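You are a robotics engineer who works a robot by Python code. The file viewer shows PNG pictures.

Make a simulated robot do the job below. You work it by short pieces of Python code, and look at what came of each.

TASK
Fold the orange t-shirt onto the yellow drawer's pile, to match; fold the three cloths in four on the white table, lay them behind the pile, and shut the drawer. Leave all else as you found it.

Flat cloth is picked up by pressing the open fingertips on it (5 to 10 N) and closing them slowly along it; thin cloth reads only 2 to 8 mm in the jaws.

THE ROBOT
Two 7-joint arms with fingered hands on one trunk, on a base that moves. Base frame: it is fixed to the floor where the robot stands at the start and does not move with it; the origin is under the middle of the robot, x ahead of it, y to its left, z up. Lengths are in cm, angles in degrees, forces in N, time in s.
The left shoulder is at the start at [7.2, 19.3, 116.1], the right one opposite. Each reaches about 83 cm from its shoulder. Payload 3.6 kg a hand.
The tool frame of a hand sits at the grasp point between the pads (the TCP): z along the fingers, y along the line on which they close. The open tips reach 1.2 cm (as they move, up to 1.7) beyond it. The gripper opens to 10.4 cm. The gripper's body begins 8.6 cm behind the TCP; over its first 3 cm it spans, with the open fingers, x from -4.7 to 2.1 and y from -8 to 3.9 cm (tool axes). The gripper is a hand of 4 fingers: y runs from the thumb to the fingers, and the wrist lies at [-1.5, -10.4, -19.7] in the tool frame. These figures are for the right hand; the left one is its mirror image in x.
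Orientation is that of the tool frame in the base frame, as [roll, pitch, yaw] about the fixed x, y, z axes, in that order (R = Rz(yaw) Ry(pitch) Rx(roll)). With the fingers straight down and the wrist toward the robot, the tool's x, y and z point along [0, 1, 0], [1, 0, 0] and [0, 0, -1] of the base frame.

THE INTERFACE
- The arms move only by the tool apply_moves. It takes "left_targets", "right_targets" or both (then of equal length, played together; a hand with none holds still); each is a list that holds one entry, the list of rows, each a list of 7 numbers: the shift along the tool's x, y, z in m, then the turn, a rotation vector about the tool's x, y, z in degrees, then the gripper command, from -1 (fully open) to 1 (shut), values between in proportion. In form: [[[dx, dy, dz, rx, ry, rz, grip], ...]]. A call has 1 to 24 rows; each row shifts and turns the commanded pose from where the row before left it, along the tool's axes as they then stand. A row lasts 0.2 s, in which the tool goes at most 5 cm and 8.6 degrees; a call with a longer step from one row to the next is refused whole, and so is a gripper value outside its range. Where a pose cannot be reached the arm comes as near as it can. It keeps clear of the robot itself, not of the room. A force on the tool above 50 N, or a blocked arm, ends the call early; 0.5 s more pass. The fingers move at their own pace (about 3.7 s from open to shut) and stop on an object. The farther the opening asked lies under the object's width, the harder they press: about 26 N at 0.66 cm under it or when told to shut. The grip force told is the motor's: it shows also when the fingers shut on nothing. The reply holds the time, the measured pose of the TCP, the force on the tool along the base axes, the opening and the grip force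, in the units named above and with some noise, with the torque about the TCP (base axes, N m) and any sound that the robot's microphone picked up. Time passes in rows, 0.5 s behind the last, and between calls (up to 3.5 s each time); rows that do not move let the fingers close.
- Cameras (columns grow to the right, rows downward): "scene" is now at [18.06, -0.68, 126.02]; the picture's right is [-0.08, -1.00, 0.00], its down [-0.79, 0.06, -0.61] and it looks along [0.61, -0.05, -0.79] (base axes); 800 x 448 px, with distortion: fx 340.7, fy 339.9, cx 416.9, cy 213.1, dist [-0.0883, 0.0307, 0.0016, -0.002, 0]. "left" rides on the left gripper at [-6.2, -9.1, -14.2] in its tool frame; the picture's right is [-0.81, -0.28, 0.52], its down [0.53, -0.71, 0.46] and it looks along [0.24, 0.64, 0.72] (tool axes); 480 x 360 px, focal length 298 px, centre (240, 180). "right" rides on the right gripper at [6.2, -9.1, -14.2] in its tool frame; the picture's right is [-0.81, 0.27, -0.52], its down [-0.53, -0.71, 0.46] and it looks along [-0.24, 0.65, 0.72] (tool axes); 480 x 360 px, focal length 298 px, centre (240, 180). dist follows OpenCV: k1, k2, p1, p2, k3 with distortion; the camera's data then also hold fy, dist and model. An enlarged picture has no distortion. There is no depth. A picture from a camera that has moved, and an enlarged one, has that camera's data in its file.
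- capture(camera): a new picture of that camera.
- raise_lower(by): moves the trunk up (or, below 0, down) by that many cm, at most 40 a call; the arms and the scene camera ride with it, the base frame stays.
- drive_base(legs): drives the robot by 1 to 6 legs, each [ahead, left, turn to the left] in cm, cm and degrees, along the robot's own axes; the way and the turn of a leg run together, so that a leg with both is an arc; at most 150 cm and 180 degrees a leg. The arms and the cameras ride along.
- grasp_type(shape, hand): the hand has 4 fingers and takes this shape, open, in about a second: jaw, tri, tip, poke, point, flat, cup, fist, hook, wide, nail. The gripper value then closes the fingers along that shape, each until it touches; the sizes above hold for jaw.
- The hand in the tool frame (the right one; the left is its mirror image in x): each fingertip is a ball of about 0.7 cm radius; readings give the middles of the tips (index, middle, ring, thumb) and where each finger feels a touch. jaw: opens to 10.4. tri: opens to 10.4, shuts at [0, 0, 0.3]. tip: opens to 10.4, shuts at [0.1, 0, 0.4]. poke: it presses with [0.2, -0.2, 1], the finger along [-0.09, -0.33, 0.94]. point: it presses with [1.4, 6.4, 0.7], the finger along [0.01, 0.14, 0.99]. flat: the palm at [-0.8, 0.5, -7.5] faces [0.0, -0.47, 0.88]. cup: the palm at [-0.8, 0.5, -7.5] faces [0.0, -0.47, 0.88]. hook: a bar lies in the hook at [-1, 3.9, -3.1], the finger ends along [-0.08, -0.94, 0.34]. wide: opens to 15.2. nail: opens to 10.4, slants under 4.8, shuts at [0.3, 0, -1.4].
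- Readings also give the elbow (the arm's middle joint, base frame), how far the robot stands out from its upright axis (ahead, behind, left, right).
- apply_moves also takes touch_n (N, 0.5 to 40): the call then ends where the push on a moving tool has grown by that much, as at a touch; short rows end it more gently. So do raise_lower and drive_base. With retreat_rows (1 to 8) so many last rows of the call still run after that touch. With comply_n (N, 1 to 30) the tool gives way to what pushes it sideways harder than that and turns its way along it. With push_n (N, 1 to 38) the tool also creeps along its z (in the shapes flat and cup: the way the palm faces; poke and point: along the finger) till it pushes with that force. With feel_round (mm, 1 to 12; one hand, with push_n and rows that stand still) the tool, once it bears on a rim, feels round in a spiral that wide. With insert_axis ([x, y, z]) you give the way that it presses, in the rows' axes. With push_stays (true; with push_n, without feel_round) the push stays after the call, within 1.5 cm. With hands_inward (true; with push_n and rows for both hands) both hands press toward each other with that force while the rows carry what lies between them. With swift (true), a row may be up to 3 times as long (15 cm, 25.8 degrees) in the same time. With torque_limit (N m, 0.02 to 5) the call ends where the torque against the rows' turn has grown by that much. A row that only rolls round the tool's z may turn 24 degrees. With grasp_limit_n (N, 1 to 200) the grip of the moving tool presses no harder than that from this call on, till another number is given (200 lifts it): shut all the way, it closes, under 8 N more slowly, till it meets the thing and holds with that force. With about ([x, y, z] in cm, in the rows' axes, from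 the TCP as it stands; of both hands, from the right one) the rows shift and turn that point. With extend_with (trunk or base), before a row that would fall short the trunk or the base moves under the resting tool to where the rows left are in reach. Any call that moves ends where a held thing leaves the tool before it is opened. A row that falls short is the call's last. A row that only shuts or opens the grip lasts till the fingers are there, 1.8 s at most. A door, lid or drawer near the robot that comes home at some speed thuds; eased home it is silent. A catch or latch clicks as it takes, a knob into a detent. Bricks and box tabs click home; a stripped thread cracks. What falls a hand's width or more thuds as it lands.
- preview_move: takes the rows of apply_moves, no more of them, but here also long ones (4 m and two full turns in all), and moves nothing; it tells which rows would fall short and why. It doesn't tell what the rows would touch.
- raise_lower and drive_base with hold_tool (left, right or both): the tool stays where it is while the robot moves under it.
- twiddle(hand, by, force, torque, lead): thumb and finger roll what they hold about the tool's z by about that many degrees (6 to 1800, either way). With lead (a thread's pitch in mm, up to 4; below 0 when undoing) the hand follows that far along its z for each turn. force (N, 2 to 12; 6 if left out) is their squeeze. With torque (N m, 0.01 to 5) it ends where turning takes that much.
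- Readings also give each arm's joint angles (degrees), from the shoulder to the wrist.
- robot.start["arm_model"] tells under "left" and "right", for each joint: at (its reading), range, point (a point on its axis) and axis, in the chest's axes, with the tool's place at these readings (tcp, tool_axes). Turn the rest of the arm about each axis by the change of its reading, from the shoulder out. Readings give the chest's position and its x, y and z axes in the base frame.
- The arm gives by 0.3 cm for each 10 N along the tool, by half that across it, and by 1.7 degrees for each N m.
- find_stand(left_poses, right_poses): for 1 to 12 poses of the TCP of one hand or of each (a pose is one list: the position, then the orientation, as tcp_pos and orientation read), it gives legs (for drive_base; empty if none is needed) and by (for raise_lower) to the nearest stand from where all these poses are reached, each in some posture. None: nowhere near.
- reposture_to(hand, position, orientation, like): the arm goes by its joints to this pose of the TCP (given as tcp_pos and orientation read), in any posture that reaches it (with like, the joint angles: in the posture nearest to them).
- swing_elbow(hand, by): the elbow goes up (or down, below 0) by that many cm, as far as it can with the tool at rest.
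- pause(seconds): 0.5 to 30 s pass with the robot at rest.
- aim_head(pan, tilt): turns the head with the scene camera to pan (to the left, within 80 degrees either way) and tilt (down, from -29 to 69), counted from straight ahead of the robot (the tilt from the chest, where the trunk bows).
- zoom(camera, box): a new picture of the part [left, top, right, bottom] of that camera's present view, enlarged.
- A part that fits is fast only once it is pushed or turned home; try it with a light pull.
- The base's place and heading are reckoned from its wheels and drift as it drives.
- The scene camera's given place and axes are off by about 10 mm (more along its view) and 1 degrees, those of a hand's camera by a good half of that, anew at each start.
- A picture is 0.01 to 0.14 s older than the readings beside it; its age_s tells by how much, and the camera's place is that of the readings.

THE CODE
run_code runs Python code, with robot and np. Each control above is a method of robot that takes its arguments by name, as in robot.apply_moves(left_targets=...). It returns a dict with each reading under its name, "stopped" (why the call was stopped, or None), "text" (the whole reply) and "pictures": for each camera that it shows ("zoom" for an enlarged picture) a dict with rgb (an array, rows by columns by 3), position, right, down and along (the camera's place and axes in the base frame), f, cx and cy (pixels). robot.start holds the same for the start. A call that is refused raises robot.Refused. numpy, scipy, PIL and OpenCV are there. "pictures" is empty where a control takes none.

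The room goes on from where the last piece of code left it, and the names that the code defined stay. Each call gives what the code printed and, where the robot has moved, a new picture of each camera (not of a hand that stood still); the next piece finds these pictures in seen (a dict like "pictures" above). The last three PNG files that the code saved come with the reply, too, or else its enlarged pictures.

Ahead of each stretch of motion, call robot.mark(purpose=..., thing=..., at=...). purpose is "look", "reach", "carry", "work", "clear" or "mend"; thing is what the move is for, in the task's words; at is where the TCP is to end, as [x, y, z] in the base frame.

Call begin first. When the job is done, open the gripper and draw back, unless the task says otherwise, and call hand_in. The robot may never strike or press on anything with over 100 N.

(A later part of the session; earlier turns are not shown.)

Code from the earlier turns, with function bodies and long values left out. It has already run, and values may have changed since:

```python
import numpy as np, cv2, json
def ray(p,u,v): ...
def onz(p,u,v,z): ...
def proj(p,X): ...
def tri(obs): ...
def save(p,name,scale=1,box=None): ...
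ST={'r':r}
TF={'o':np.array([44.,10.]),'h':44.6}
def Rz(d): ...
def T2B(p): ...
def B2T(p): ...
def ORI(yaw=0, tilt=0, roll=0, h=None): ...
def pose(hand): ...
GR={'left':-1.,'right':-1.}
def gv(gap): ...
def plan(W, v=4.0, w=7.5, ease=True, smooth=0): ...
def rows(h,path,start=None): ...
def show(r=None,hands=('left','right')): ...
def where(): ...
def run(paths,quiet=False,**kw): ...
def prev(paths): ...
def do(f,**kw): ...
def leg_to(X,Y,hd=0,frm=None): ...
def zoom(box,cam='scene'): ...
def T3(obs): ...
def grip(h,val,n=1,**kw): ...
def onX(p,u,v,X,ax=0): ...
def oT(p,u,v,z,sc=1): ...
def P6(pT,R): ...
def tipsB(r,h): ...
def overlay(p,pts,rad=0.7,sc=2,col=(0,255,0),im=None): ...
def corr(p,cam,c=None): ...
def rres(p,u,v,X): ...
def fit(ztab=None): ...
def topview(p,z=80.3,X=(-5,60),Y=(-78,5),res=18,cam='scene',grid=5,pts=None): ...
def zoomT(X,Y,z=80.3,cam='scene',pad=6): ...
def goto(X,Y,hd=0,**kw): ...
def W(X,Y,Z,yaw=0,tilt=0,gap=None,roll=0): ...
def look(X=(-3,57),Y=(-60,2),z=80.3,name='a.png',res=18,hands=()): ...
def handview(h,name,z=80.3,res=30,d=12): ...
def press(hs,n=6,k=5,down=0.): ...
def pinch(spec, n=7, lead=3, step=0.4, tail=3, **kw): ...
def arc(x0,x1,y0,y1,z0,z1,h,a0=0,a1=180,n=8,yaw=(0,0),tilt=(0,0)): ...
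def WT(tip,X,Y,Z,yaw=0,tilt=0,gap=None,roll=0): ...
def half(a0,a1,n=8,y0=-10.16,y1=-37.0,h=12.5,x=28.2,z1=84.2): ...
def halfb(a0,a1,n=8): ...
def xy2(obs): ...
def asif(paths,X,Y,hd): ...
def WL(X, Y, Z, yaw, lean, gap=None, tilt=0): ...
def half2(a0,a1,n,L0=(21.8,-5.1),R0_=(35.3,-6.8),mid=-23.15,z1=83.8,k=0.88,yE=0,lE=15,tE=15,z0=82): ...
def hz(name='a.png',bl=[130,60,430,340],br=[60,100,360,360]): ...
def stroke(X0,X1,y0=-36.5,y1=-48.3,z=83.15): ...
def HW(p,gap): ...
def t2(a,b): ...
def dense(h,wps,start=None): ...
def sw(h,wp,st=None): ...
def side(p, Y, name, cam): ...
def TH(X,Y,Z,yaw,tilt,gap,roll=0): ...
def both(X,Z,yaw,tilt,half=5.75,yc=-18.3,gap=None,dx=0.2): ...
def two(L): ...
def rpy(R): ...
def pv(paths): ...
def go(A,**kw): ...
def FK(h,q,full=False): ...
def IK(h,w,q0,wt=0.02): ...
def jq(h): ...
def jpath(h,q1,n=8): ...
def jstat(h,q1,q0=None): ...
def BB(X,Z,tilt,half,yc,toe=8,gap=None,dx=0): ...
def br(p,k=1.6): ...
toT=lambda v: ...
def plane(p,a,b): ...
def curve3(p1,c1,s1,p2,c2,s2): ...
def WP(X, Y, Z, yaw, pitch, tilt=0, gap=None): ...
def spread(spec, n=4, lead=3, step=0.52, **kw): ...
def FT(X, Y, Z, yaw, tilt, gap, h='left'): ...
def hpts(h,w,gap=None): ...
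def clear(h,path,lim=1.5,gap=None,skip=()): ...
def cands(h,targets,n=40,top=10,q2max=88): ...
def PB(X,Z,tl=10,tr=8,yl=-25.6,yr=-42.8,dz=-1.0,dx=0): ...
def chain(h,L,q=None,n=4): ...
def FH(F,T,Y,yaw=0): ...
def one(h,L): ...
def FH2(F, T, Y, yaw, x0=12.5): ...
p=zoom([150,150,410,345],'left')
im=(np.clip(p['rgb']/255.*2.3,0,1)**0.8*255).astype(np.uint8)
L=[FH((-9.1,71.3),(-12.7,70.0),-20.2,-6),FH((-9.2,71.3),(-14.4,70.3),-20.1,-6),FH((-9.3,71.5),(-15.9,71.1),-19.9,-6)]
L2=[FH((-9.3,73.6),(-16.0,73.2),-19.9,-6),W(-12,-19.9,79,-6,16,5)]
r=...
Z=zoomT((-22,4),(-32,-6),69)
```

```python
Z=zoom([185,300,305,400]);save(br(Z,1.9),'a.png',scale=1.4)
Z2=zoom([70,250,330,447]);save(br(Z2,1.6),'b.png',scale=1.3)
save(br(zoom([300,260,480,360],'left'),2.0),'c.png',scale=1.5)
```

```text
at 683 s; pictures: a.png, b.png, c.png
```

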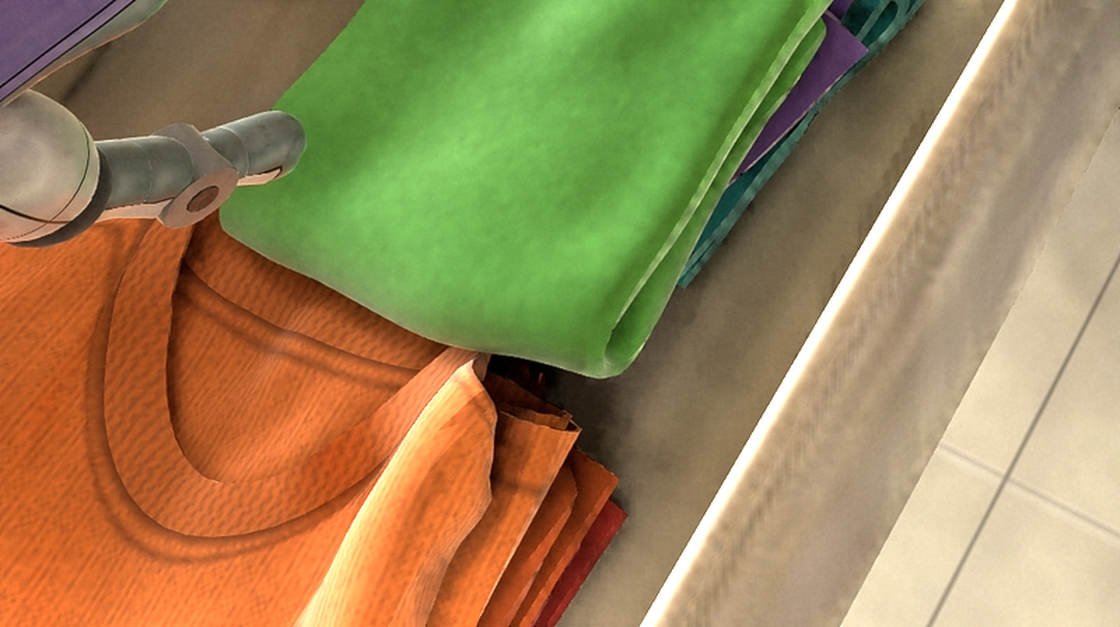

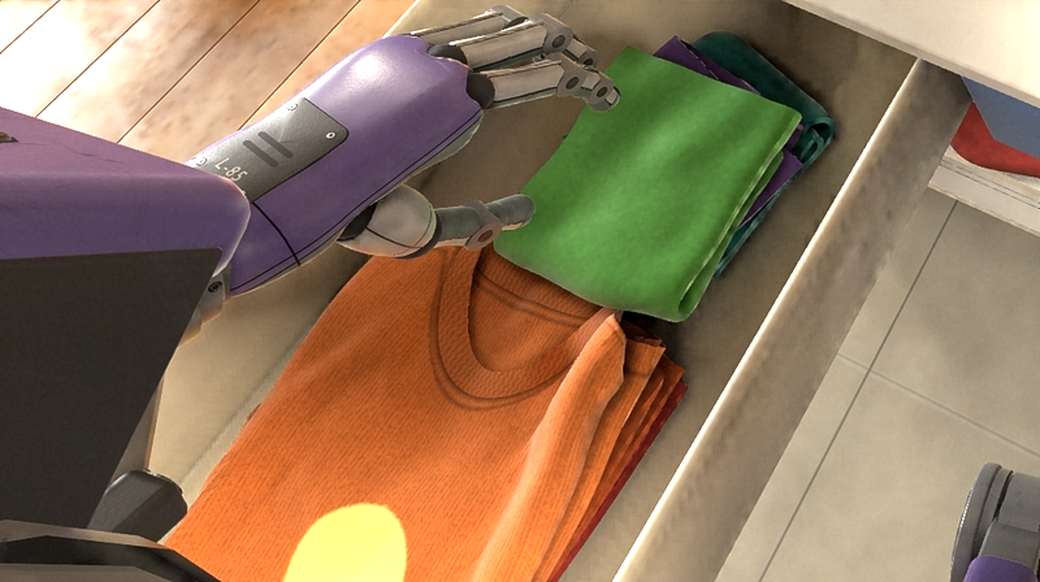

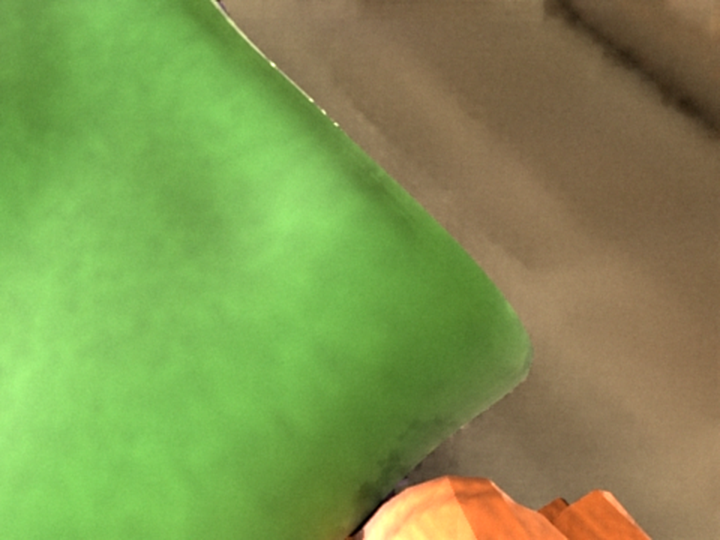

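```python
L=[W(-10.6,-20.2,73.5,-3,4,4.2),W(-10.5,-20.2,70.2,-3,3,4.2)]
print(clear('left',L+[W(-7.3,-20.2,69.5,-3,3,4.2),W(-7.5,-20.2,75,-3,8,4.2)],2.0))
robot.mark(purpose='work',thing='three cloths',at=T2B([-7.4,-20.2,69.6]).tolist())
r=go({'left':L},v=[2.5,1.2],w=5)
if r:
    press(['left'],n=3,k=5)
    p,R=pose('left');d=R.T@(Rz(TF['h'])@np.array([1.,0,0]))
    rw=[[d[0]*s/100,d[1]*s/100,0,0,0,0,float(GR['left'])] for s in (0.2,0.4,0.5,0.5,0.5,0.5,0.4,0.2)]
    r=robot.apply_moves(left_targets=[rw],push_n=3);ST['r']=r;show(r,['left'])
Z=zoomT((-22,4),(-32,-6),69);save(br(Z,1.8),'a.png')
save(np.clip(topview(Z,68,(-22,6),(-36,-4),26)*1.7,0,255).astype(np.uint8),'c.png')
```

```text
{('thJ', 'pile'): (1.7, 1)}
t 684.6 stopped: None
  left T [-10.54 -20.25  70.21] yaw,tilt,roll [-3.1  2.8 -0.1] F [-0.4 -0.   2.1] gap 4.24 gf 0.1 elb [-29.  -7. 115.] q [ 43.  93. -93. 124. -54. -35. 125.]
  | left joints allow a turn about the tool's z of: [20.0, -140.0]
t 686.1 stopped: None
  left T [-10.54 -20.24  70.2 ] yaw,tilt,roll [-3.   2.8 -0.1] F [-0.4  0.3  2. ] gap 4.3 gf 0.1 elb [-29.  -7. 115.] q [ 43.  93. -93. 124. -54. -35. 125.]
  | left_mean force: [-0.34, -0.22, 2.25]
  | right_mean force: [0.36, -0.72, -0.09]
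  | left joints allow a turn about the tool's z of: [20.0, -140.0]
t 688.2 stopped: None
  left T [ -7.35 -20.18  70.17] yaw,tilt,roll [-3.1  2.8 -0.1] F [-1.7  0.2  1.6] gap 4.38 gf 0.2 elb [-28.  -7. 114.] q [ 46.  92. -90. 123. -44. -32. 118.]
  | left joints allow a turn about the tool's z of: [20.0, -130.0]
at 689 s; pictures: scene, left, a.png, c.png
```

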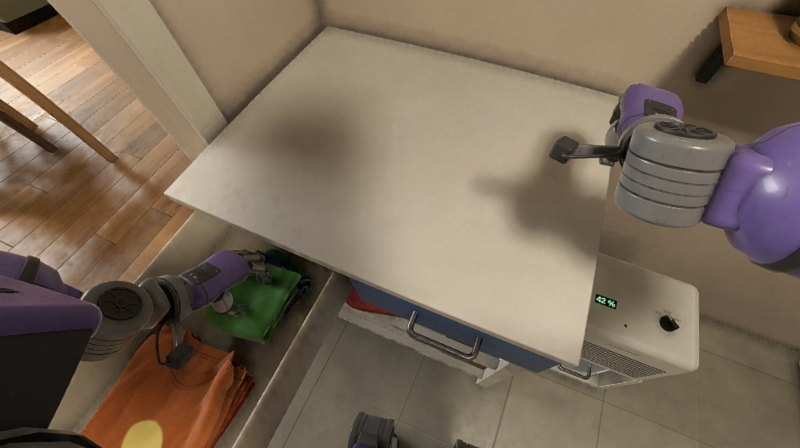

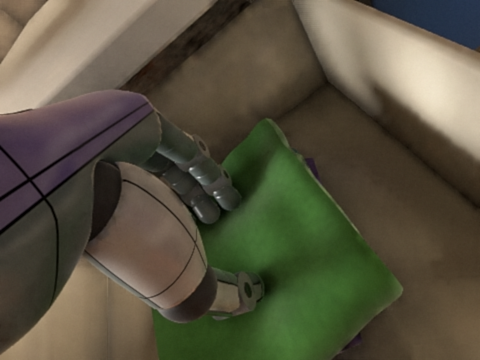

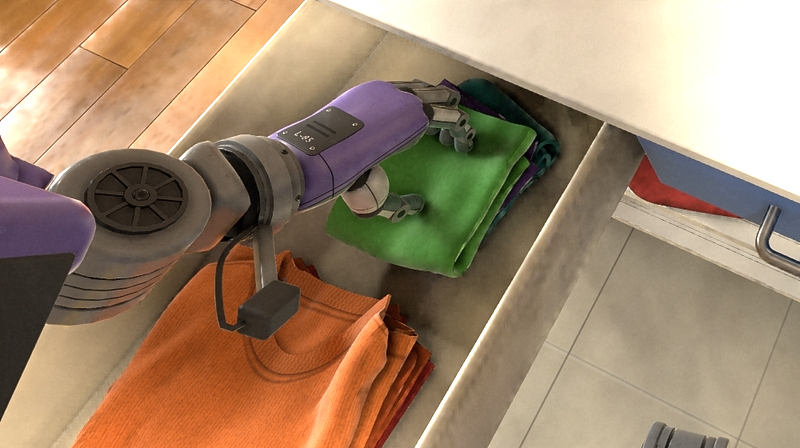

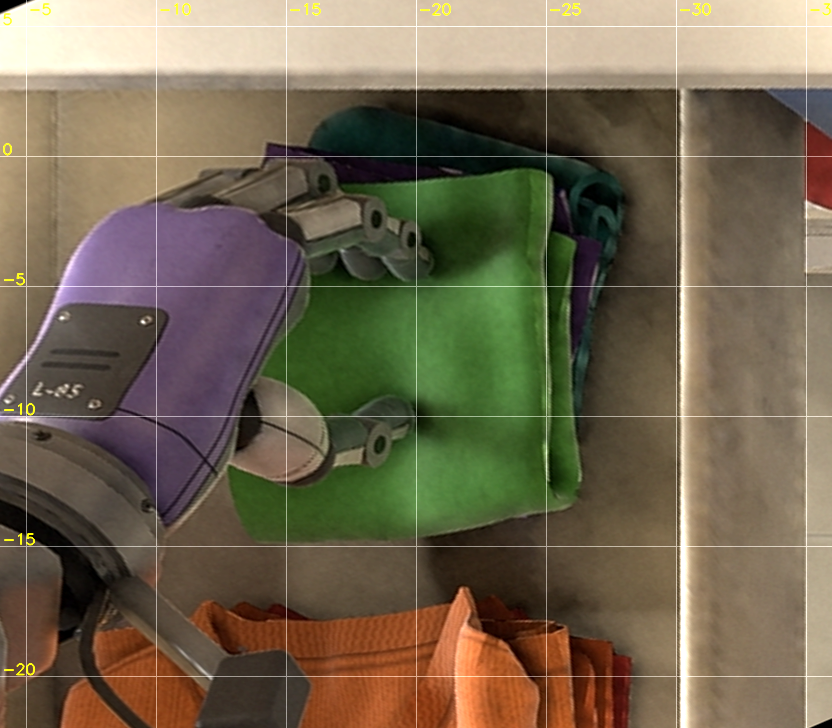

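```python
robot.mark(purpose='clear',thing='three cloths',at=T2B([-7,-20.5,85.5]).tolist())
L=[W(-7.6,-20.2,73,-3,4,4.2),W(-9,-20.3,79,-3,22,4),W(-7,-20.5,85.5,-3,48,3.4)]
print(clear('left',L,2.0))
r=go({'left':L},v=[1.5,3,3],w=6,smooth=1)
Z=zoomT((-22,4),(-32,-6),69);save(br(Z,1.8),'a.png')
save(br(zoom([225,245,325,345]),2.0),'b.png',scale=1.3)
```

```text
{}
t 691.4 stopped: None
  left T [ -7.07 -20.54  85.45] yaw,tilt,roll [-3.1 48.2  0.2] F [-0.5  0.6 -0.2] gap 3.52 gf 0.1 elb [-30.  -7. 118.] q [  41.   98. -104.  126. -100.  -81.  152.]
  | left joints allow a turn about the tool's z of: [150.0, -50.0]
at 691 s; pictures: scene, left, a.png, b.png
```

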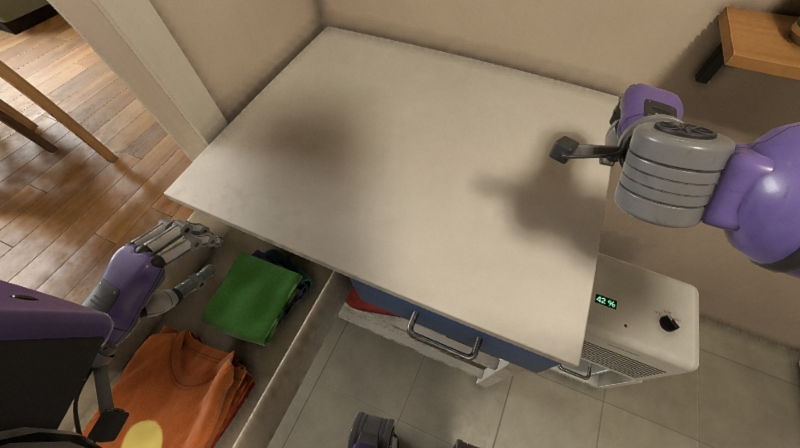

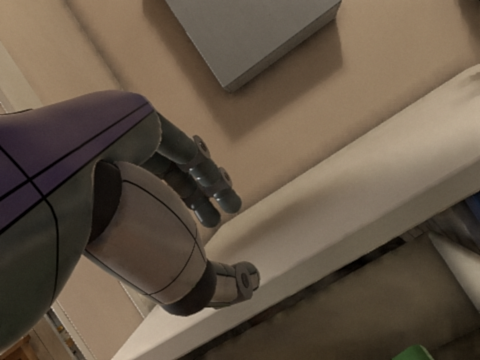

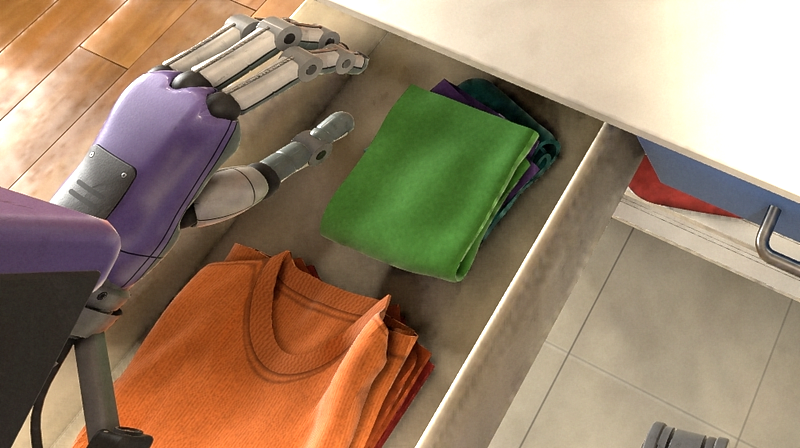

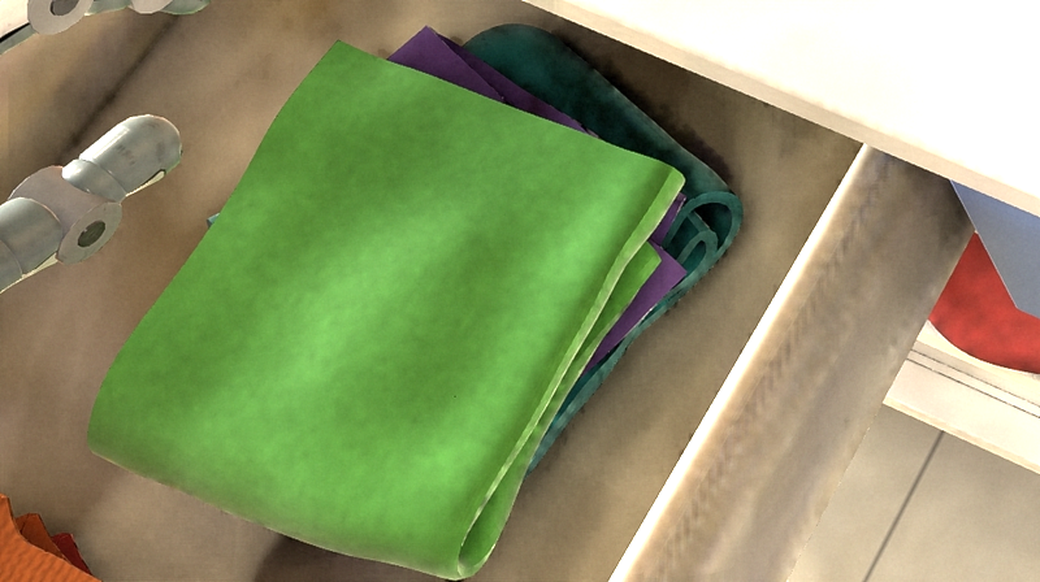

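```python
for st in [(-73,-57.5,8.2),(-74,-52,12),(-76,-57.5,20)]:
    L=[W(-53,-18.6,80,-2,53,3.4),W(-50.6,-18.3,73,-2,55,3.4),W(-45.4,-18.4,69.3,-2,55,3.4),W(-39,-18.4,69.3,-2,55,0)]
    P=asif({'left':L},*st);print(st,sw('left',L,st),pv(plan(P)))
    chain('left',P['left'])
```

```text
(-73, -57.5, 8.2) [39.4, 45.9, 49.0, 49.5] every row is in reach
[ -9.  -18.6  80. ] q [  38.   85. -106.  109. -101.  -93.  155.] e 0.04 elb [-29.  -7. 111.] sw [39.4]
[ -6.6 -18.3  73. ] q [  38.   72. -105.   92.  -97.  -94.  160.] e 0.01 elb [-27.  -9. 104.] sw [45.9]
[ -1.4 -18.4  69.3] q [  42.   64. -102.   82.  -94.  -88.  163.] e 0.01 elb [-25. -11. 100.] sw [49.0]
[  5.  -18.4  69.3] q [  48.   62. -100.   80.  -93.  -80.  164.] e 0.0 elb [-23. -11. 100.] sw [49.5]
(-74, -52, 12) [36.3, 43.3, 46.9, 47.8] every row is in reach
[ -5.9 -25.6  80. ] q [  40.   81. -104.  117. -101.  -85.  145.] e 0.03 elb [-28.  -7. 109.] sw [36.3]
[ -3.5 -25.5  73. ] q [  40.   68. -103.   99.  -99.  -87.  150.] e 0.01 elb [-26. -10. 102.] sw [43.3]
[  1.7 -25.9  69.3] q [  44.   60. -100.   89.  -96.  -82.  153.] e 0.01 elb [-24. -12.  99.] sw [46.9]
[  8.1 -26.3  69.3] q [ 50.  57. -98.  86. -93. -74. 154.] e 0.0 elb [-21. -12.  98.] sw [47.8]
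(-76, -57.5, 20) [38.6, 45.6, 49.4, 50.9] every row is in reach
[  1.4 -24.2  80. ] q [  49.   83.  -98.  111. -103.  -70.  156.] e 0.03 elb [-27.  -7. 110.] sw [38.6]
[  3.8 -24.4  73. ] q [  48.   68.  -98.   93. -104.  -74.  161.] e 0.01 elb [-24.  -9. 103.] sw [45.6]
[  8.9 -25.5  69.3] q [  51.   59.  -97.   81. -102.  -70.  164.] e 0.01 elb [-21. -12.  99.] sw [49.4]
[ 15.2 -26.8  69.3] q [  57.   53.  -95.   76. -101.  -63.  166.] e 0.0 elb [-18. -13.  98.] sw [50.9]
at 691 s; pictures: scene
```

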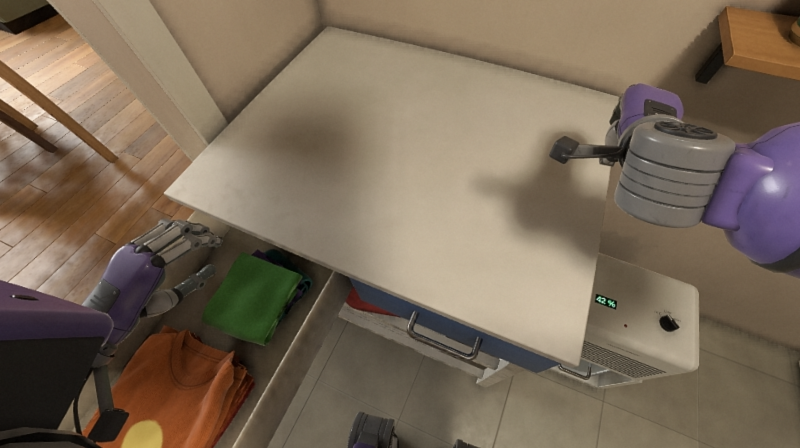

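```python
robot.mark(purpose='look',thing='yellow drawer',at=ST['r']['left_tcp_pos'])
do(robot.aim_head,pan=80,tilt=40)
S=robot.capture(camera='scene')['pictures']['scene'];save(br(S,1.4),'a.png',scale=1.4);print(B2T(S['position']))
```

```text
[-18.91 -46.71 128.04]
at 693 s; pictures: scene, a.png
```

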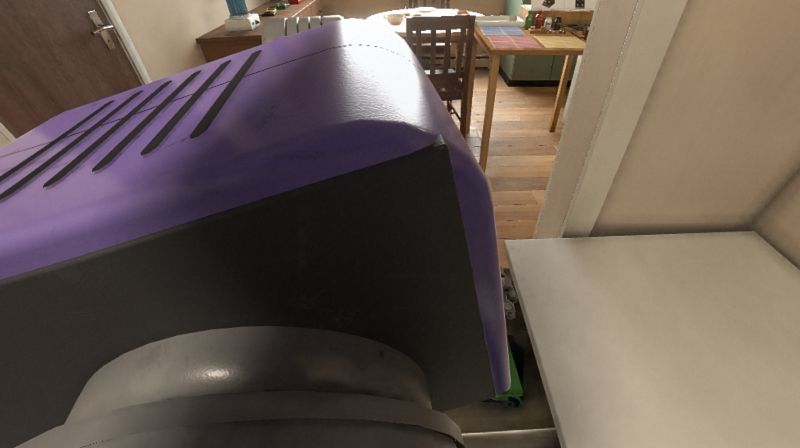

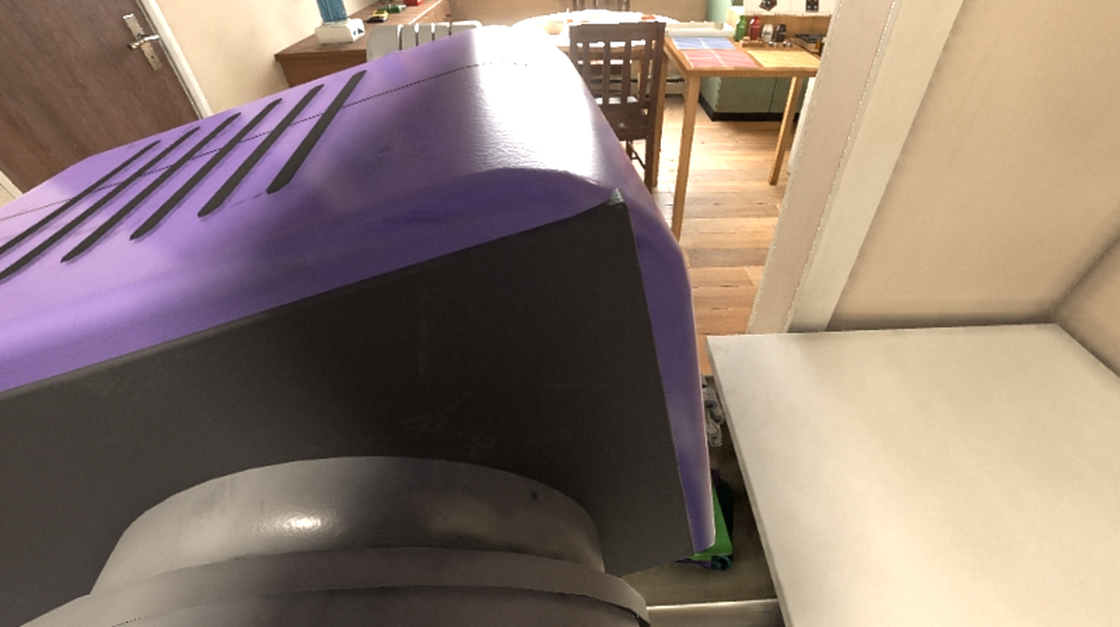

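```python
print(onX(corr(S,'scene'),2,10,2,1),onX(corr(S,'scene'),2,120,2,1))
do(robot.aim_head,pan=35,tilt=60)
robot.mark(purpose='reach',thing='yellow drawer',at=T2B([-45.4,-18.4,69.3]).tolist())
r=goto(-73,-59,8.2)
print(r['stopped'])
Z=zoomT((-52,6),(-40,2),70);save(br(Z,1.6),'a.png',scale=1.4)
save(np.clip(topview(Z,69.8,(-54,6),(-42,2),16)*1.6,0,255).astype(np.uint8),'b.png')
```

```text
[-69.55   2.   122.6 ] [-82.     2.   108.23]
t 697.5 stopped: None
  left T [-50.78 -21.89  85.46] yaw,tilt,roll [-3.  48.1  0.1] F [-0.3  0.7 -0.3] gap 3.56 gf 0.0 elb [-74.  -8. 118.] q [  41.   98. -104.  126. -100.  -81.  152.]
  right T [-15.55 -67.25  92.04] yaw,tilt,roll [-4.4 25.  -0.3] F [ 0.  -0.6 -0.1] gap 4.16 gf 0.0 elb [-37. -95. 112.] q [ 111.   48. -103.  126.   12.  -87.  102.]
robot T [-72.35 -58.71] hd 8.2 chest [-67.07 -58.34 117.16] bow 28.7 travel [-39.6, 14.1] out [60.0, 26.0, 57.0, 47.0] head [35.0, 60.0]
None
at 697 s; pictures: scene, right, left, a.png, b.png
```

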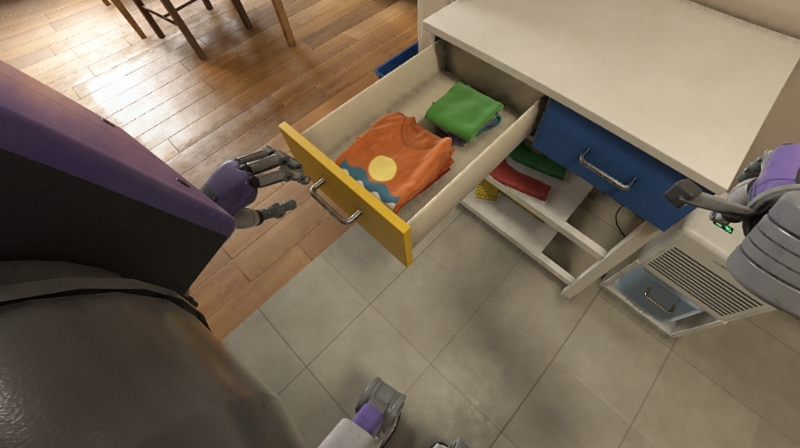

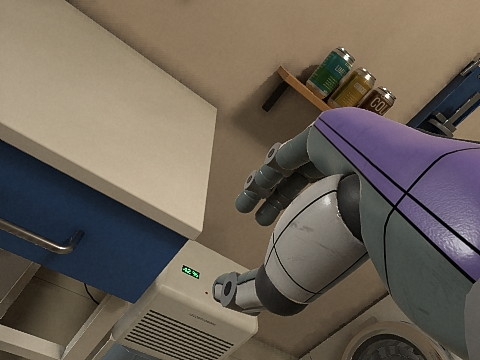

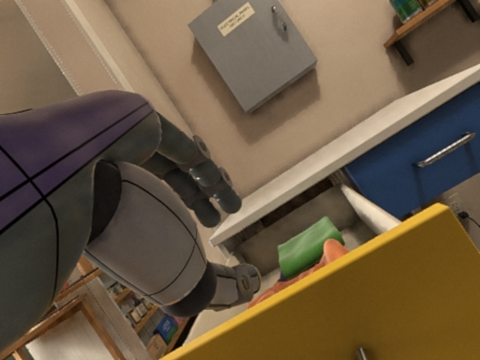

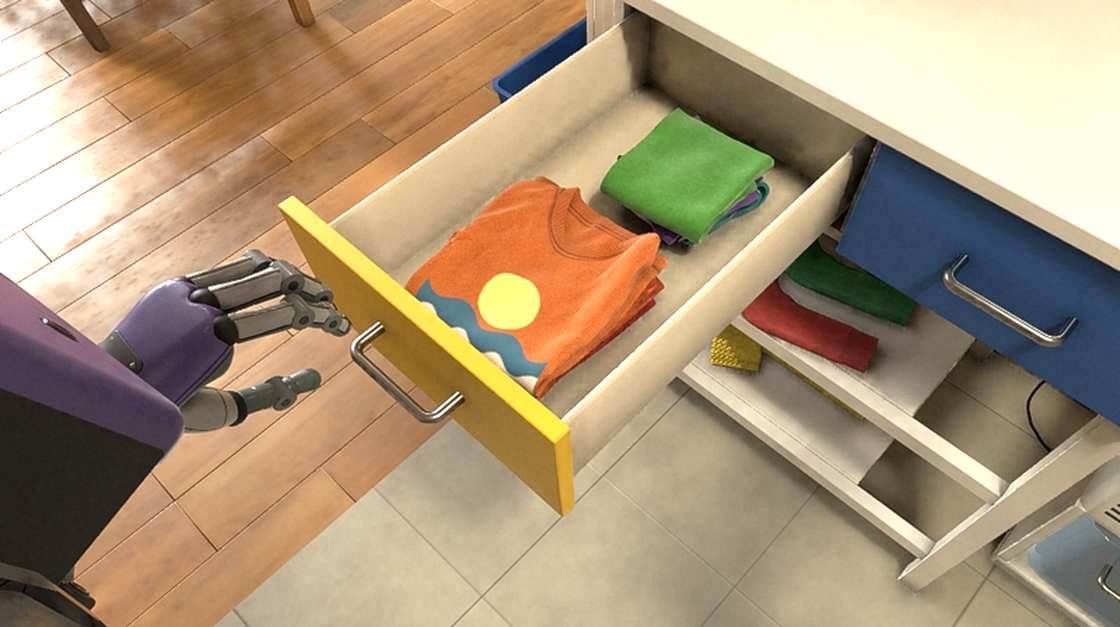

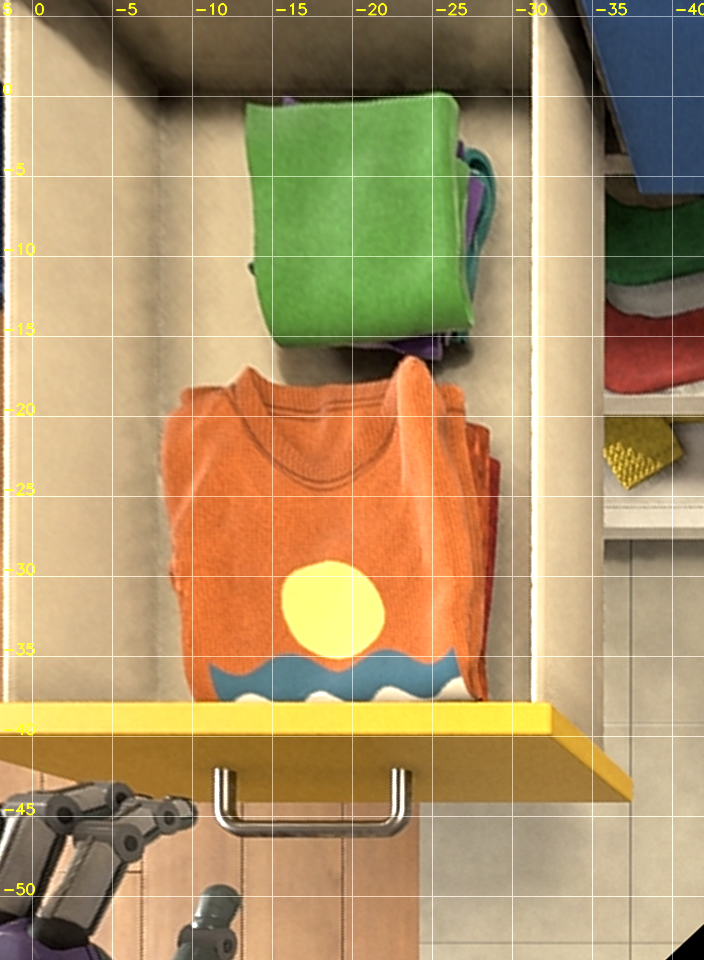

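```python
Z=zoom([330,70,520,220]);save(br(Z,1.4),'a.png',scale=1.6)
Zh=zoom([295,165,375,235]);save(br(Zh,1.5),'b.png')
save(br(zoom([230,190,400,320],'left'),1.7),'c.png',scale=1.6)
```

```text
at 697 s; pictures: a.png, b.png, c.png
```

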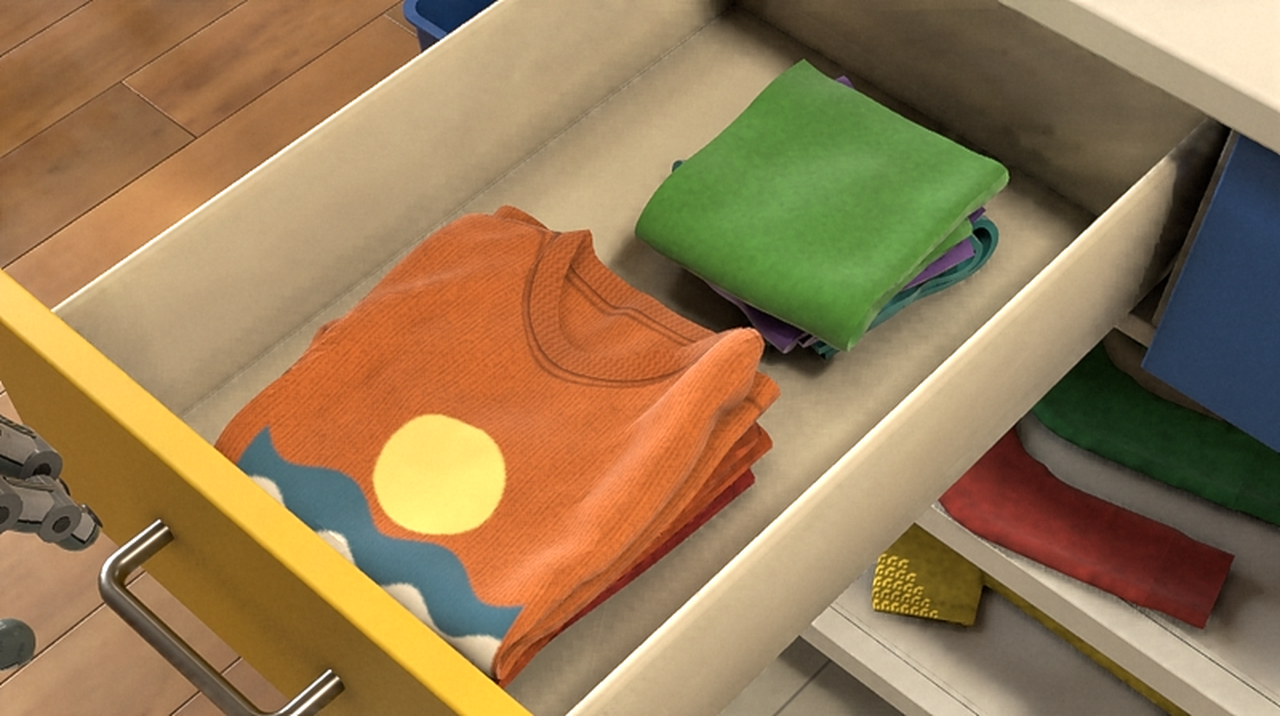

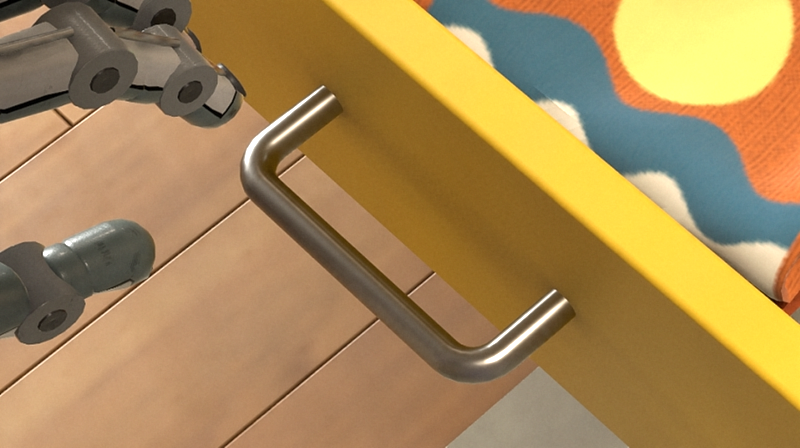

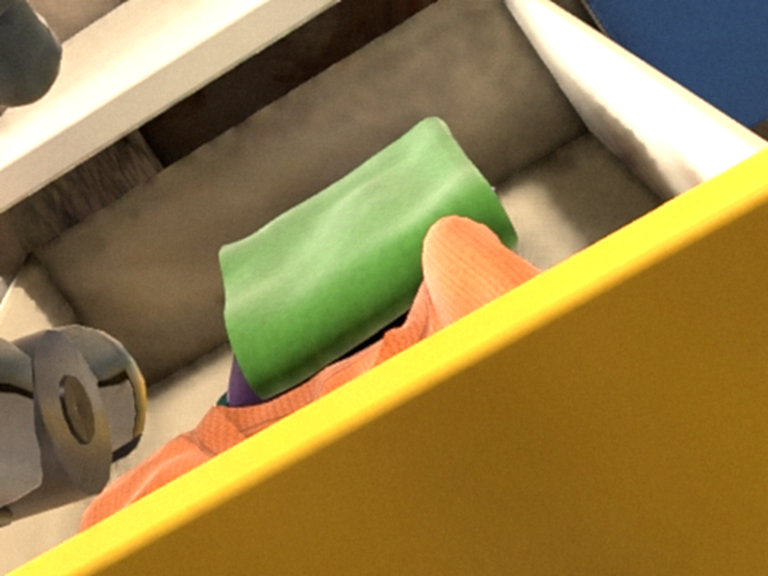

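```python
q=corr(Zh,'scene');print(oT(q,285,210,69.8),oT(q,440,350,69.8),oT(q,332,98,69.8),oT(q,565,302,69.8))
r=go({'left':[W(-51.3,-20,78,-2,53,3.4),W(-49.9,-18.4,72.7,-2,55,3.4)]},v=3,smooth=1)
pl=robot.capture(camera='left')['pictures']['left'];save(br(pl,1.5),'a.png',scale=1.6)
```

```text
[-45.86 -14.33  69.8 ] [-45.8  -21.63  69.8 ] [-42.18 -12.12  69.8 ] [-42.15 -23.16  69.8 ]
t 699.0 stopped: None
  left T [-50.   -18.44  72.68] yaw,tilt,roll [-1.9 55.2 -0.2] F [-0.2  0.6  0.3] gap 3.56 gf 0.2 elb [-71. -10. 104.] q [  38.   72. -103.   89.  -97.  -93.  163.]
  | left joints allow a turn about the tool's z of: [170.0, -20.0]
at 699 s; pictures: scene, left, a.png
```

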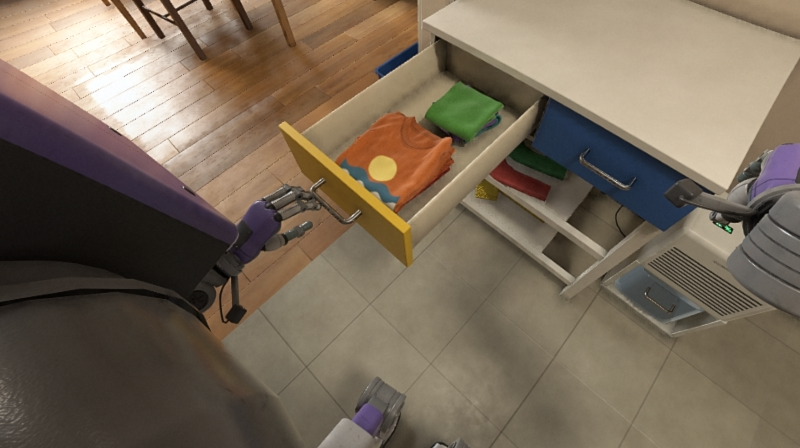

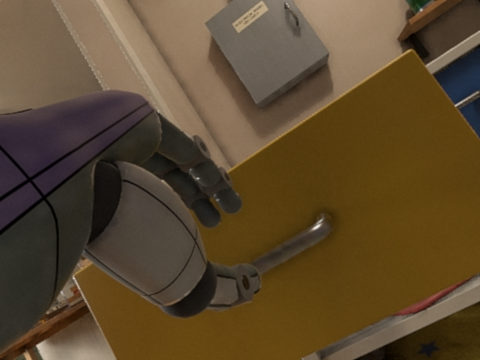

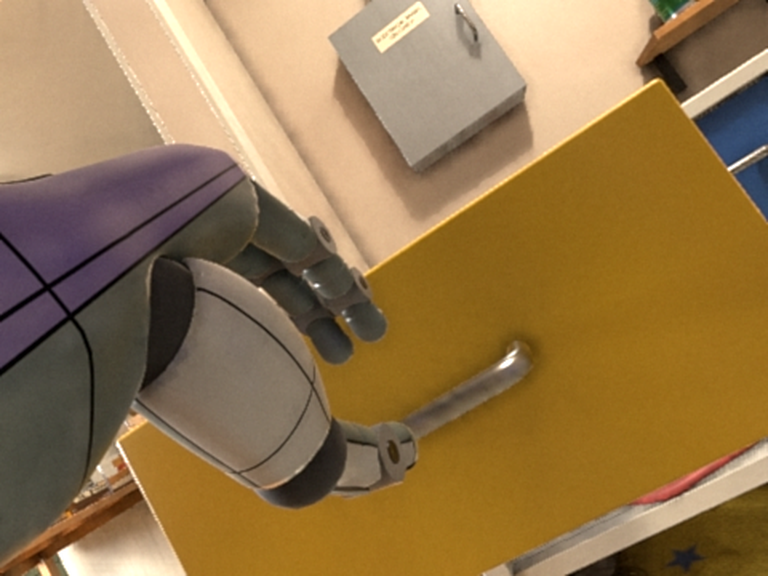

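```python
b=onX(corr(pl,'left'),460/1.6,398/1.6,-45.83);print(b)
if abs(b[2]-69.8)<0.7:
    zz=(b[2]+69.8)/2-0.5
    r=go({'left':[W(-45.1,-18.5,zz,-2,55,3.4)]},v=1.5,touch_n=8)
    if r and not r['stopped']:
        grip('left',1.0,5,grasp_limit_n=200)
save(br(zoom([140,150,380,330],'left'),1.5),'a.png',scale=1.4)
save(br(zoom([270,165,380,240]),1.5),'b.png')
```

```text
[-45.83 -20.19  69.86]
t 701.8 stopped: None
  left T [-45.14 -18.5   69.43] yaw,tilt,roll [-1.9 55.1  0. ] F [-0.2  0.8 -0.1] gap 3.56 gf 0.0 elb [-69. -12. 101.] q [  43.   65. -103.   81.  -94.  -88.  165.]
  | left joints allow a turn about the tool's z of: [110.0, -10.0]
t 704.9 stopped: None
  left T [-45.19 -18.55  69.09] yaw,tilt,roll [-1.8 55.  -0.2] F [-3.2 -0.3 -4.7] gap 0.68 gf 26.8 elb [-69. -12. 100.] q [  43.   64. -103.   80.  -94.  -88.  166.]
  | left_mean force: [-1.12, -0.42, -1.43]
  | left_touch: [-, -, -, [-0.08, -0.09, -0.53]]
  | right_mean force: [0.4, -0.67, -0.21]
  | left joints allow a turn about the tool's z of: [110.0, -10.0]
at 705 s; pictures: scene, left, a.png, b.png
```

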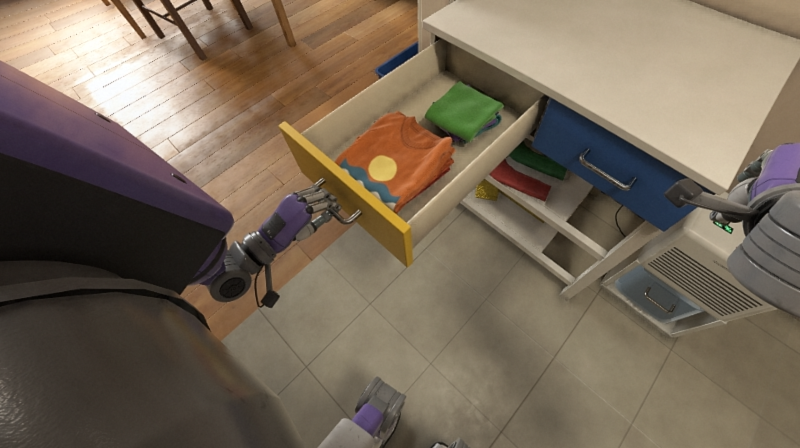

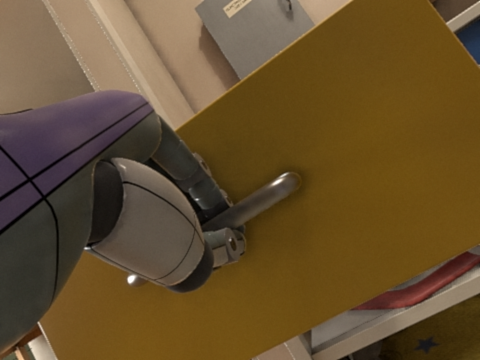

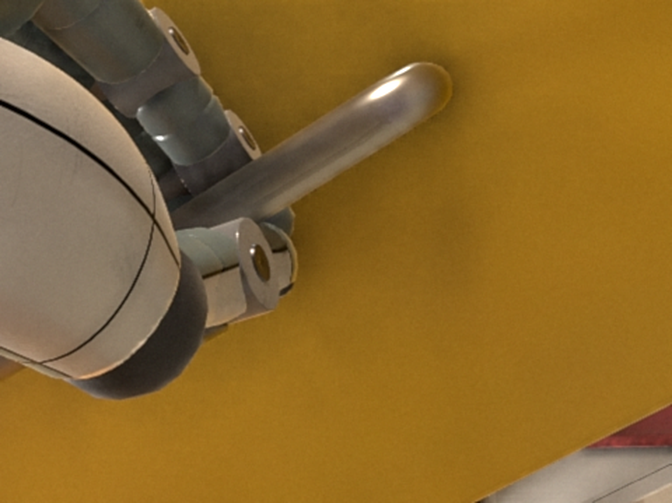

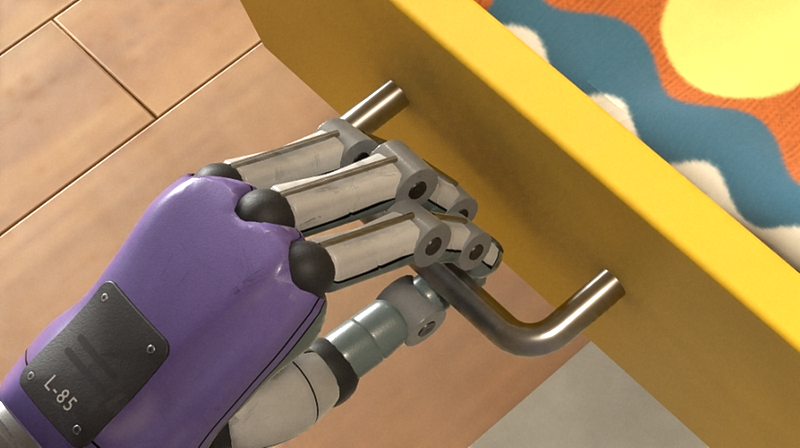

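```python
robot.mark(purpose='work',thing='yellow drawer',at=T2B([0,-18.5,69.2]).tolist())
x0,y0=B2T([*ST['r']['robot x, y, heading'][:2],0])[:2]
do(robot.aim_head,pan=40,tilt=66) if False else None
r=goto(x0+39.5,y0,ST['r']['robot x, y, heading'][2]-TF['h'],touch_n=24)
print(r['text'][:1500])
save(br(robot.capture(camera='left')['pictures']['left'],1.5),'a.png',scale=1.5)
```

```text
t 707.1 stopped: stopped in leg 1: the held thing left the tool; the commanded pose is now the measured one
  left T [-44.27 -18.56  68.71] yaw,tilt,roll [-1.8 55.2 -0.2] F [ 0.1  1.3 -7.7] gap 0.5 gf 25.6 elb [-68. -12. 100.] q [  43.   64. -103.   78.  -94.  -89.  166.]
  right T [-14.71 -67.24  92.1 ] yaw,tilt,roll [-4.4 25.  -0.3] F [-0.2 -0.6 -0.1] gap 4.16 gf 0.0 elb [-36. -95. 112.] q [ 111.   48. -103.  126.   12.  -87.  102.]
  | left_touch: [[-1.21, 0.86, -1.42], -, -, [0.0, -0.07, -0.82]]
  | stopped in leg 1: the held thing left the tool; the commanded pose is now the measured one
robot T [-71.73 -59.24] hd 8.3 chest [-66.25 -58.35 117.14] bow 28.6 travel [-39.5, 14.1] out [60.0, 26.0, 53.0, 47.0] head [35.0, 60.0]
time_s: 707.1
left_tcp_pos: [24.76, -33.81, 68.71]
left_orientation: [124.8, 0.1, 131.7]
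left_force: [-0.8, 1.0, -7.7]
left_ft_torque: [0.04, -0.1, -0.07]
left_finger_gap: 0.5
left_grip_force: 25.6
left_shape: jaw
left_fingertips: [[-0.9, 0.3, 0.23], [1.19, 0.27, 0.13], [2.79, 0.43, -0.03], [0.02, -0.02, -0.17]]
left_touch: [[-1.21, 0.86, -1.42], -, -, [0.0, -0.07, -0.82]]
left_joint angles: [42.7, 63.5, -103.0, 78.4, -94.1, -88.8, 166.1]
left_elbow: [3.4, -45.4, 100.0]
right_tcp_pos: [79.74, -48.68, 92.1]
right_orientation: [155.0, 0.3, 129.1]
right_force: [0.3, -0.6, -0.1]
right_ft_torque: [0.07, 0.0, 0.07]
right_finger_gap: 4.16
right_grip_force: 0.0
right_shape: jaw
right_fingertips: [[0.56, 2.71, 0.49], [-1.13, 2.94, 0.47], [-2.78, 2.9, 0.1], [-0.04, -3.04, 0.25]]
right_joint angles: [110.7, 48.3, -103.1, 125.8, 12.2, -86.6, 101.6]
right_elbow: [83.31, -83.9, 112.4]
trunk travel left (down, up): [-39.5, 14.1]
robot x, y, heading: [32.93, -82.2, 51.9]
stands out: [60.0, 26.0, 53.0, 47.0]
chest position: [36.29, -77.78, 117.14]
chest axes: [[0.543, 0.6894, -0.4794], [-0.7857, 0.6186, -0.0003], [0.2964, 0.3768, 0.8776]]
head pan, tilt: [35.0, 60.0]
stopped in leg 1: the held thing left the tool; the commanded pose is now the measured one
at 707 s; pictures: scene, right, left, a.png
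```

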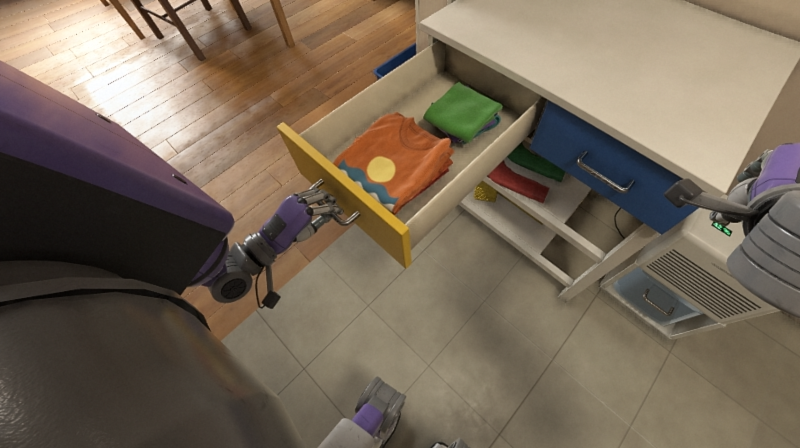

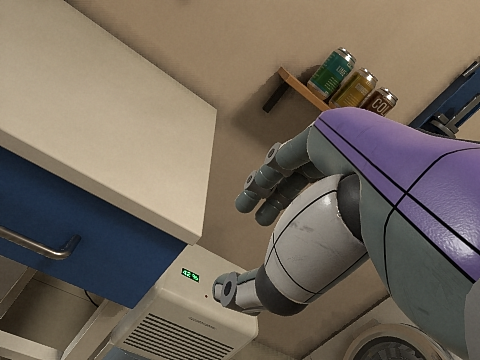

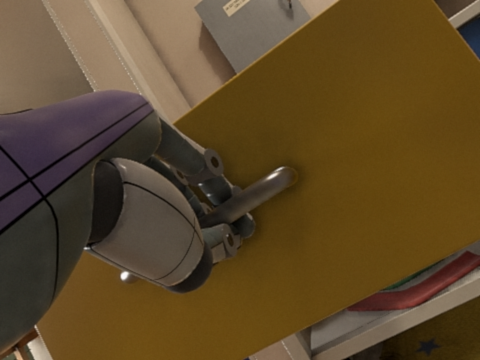

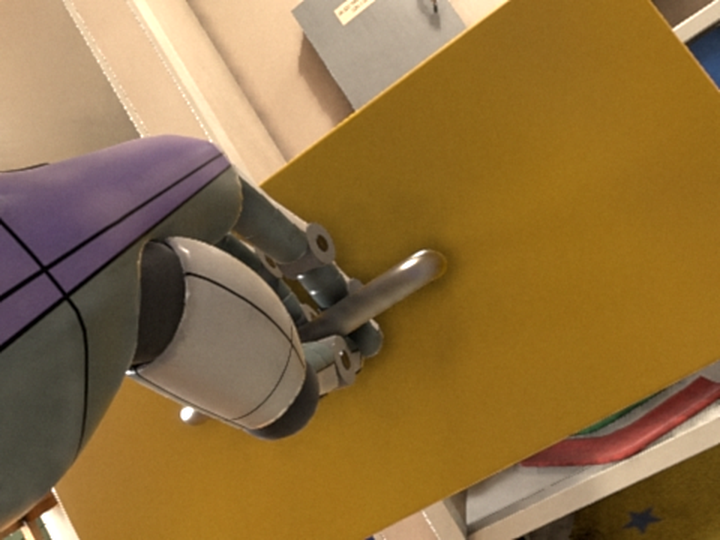

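```python
r=goto(-32.8,-58.7,8.2,touch_n=24)
save(br(robot.capture(camera='left')['pictures']['left'],1.5),'a.png',scale=1.5)
```

```text
t 721.3 stopped: None
  left T [ -5.37 -18.59  68.47] yaw,tilt,roll [-1.7 55.3 -0.2] F [-7.7 -6.3 -8. ] gap 0.26 gf 25.6 elb [-28. -12. 100.] q [  42.   63. -103.   78.  -94.  -90.  166.]
  right T [ 24.67 -66.85  92.08] yaw,tilt,roll [-4.3 25.  -0.3] F [ 0.  -0.8 -0.3] gap 4.16 gf 0.0 elb [  3. -95. 112.] q [ 111.   48. -103.  126.   12.  -87.  102.]
  | left_touch: [-, [1.37, 2.38, -0.02], -, [0.08, -0.48, -2.33]]
robot T [-31.98 -58.92] hd 8.3 chest [-26.86 -58.02 117.14] bow 28.7 travel [-39.5, 14.1] out [60.0, 26.0, 53.0, 47.0] head [35.0, 60.0]
at 721 s; pictures: scene, right, left, a.png
```

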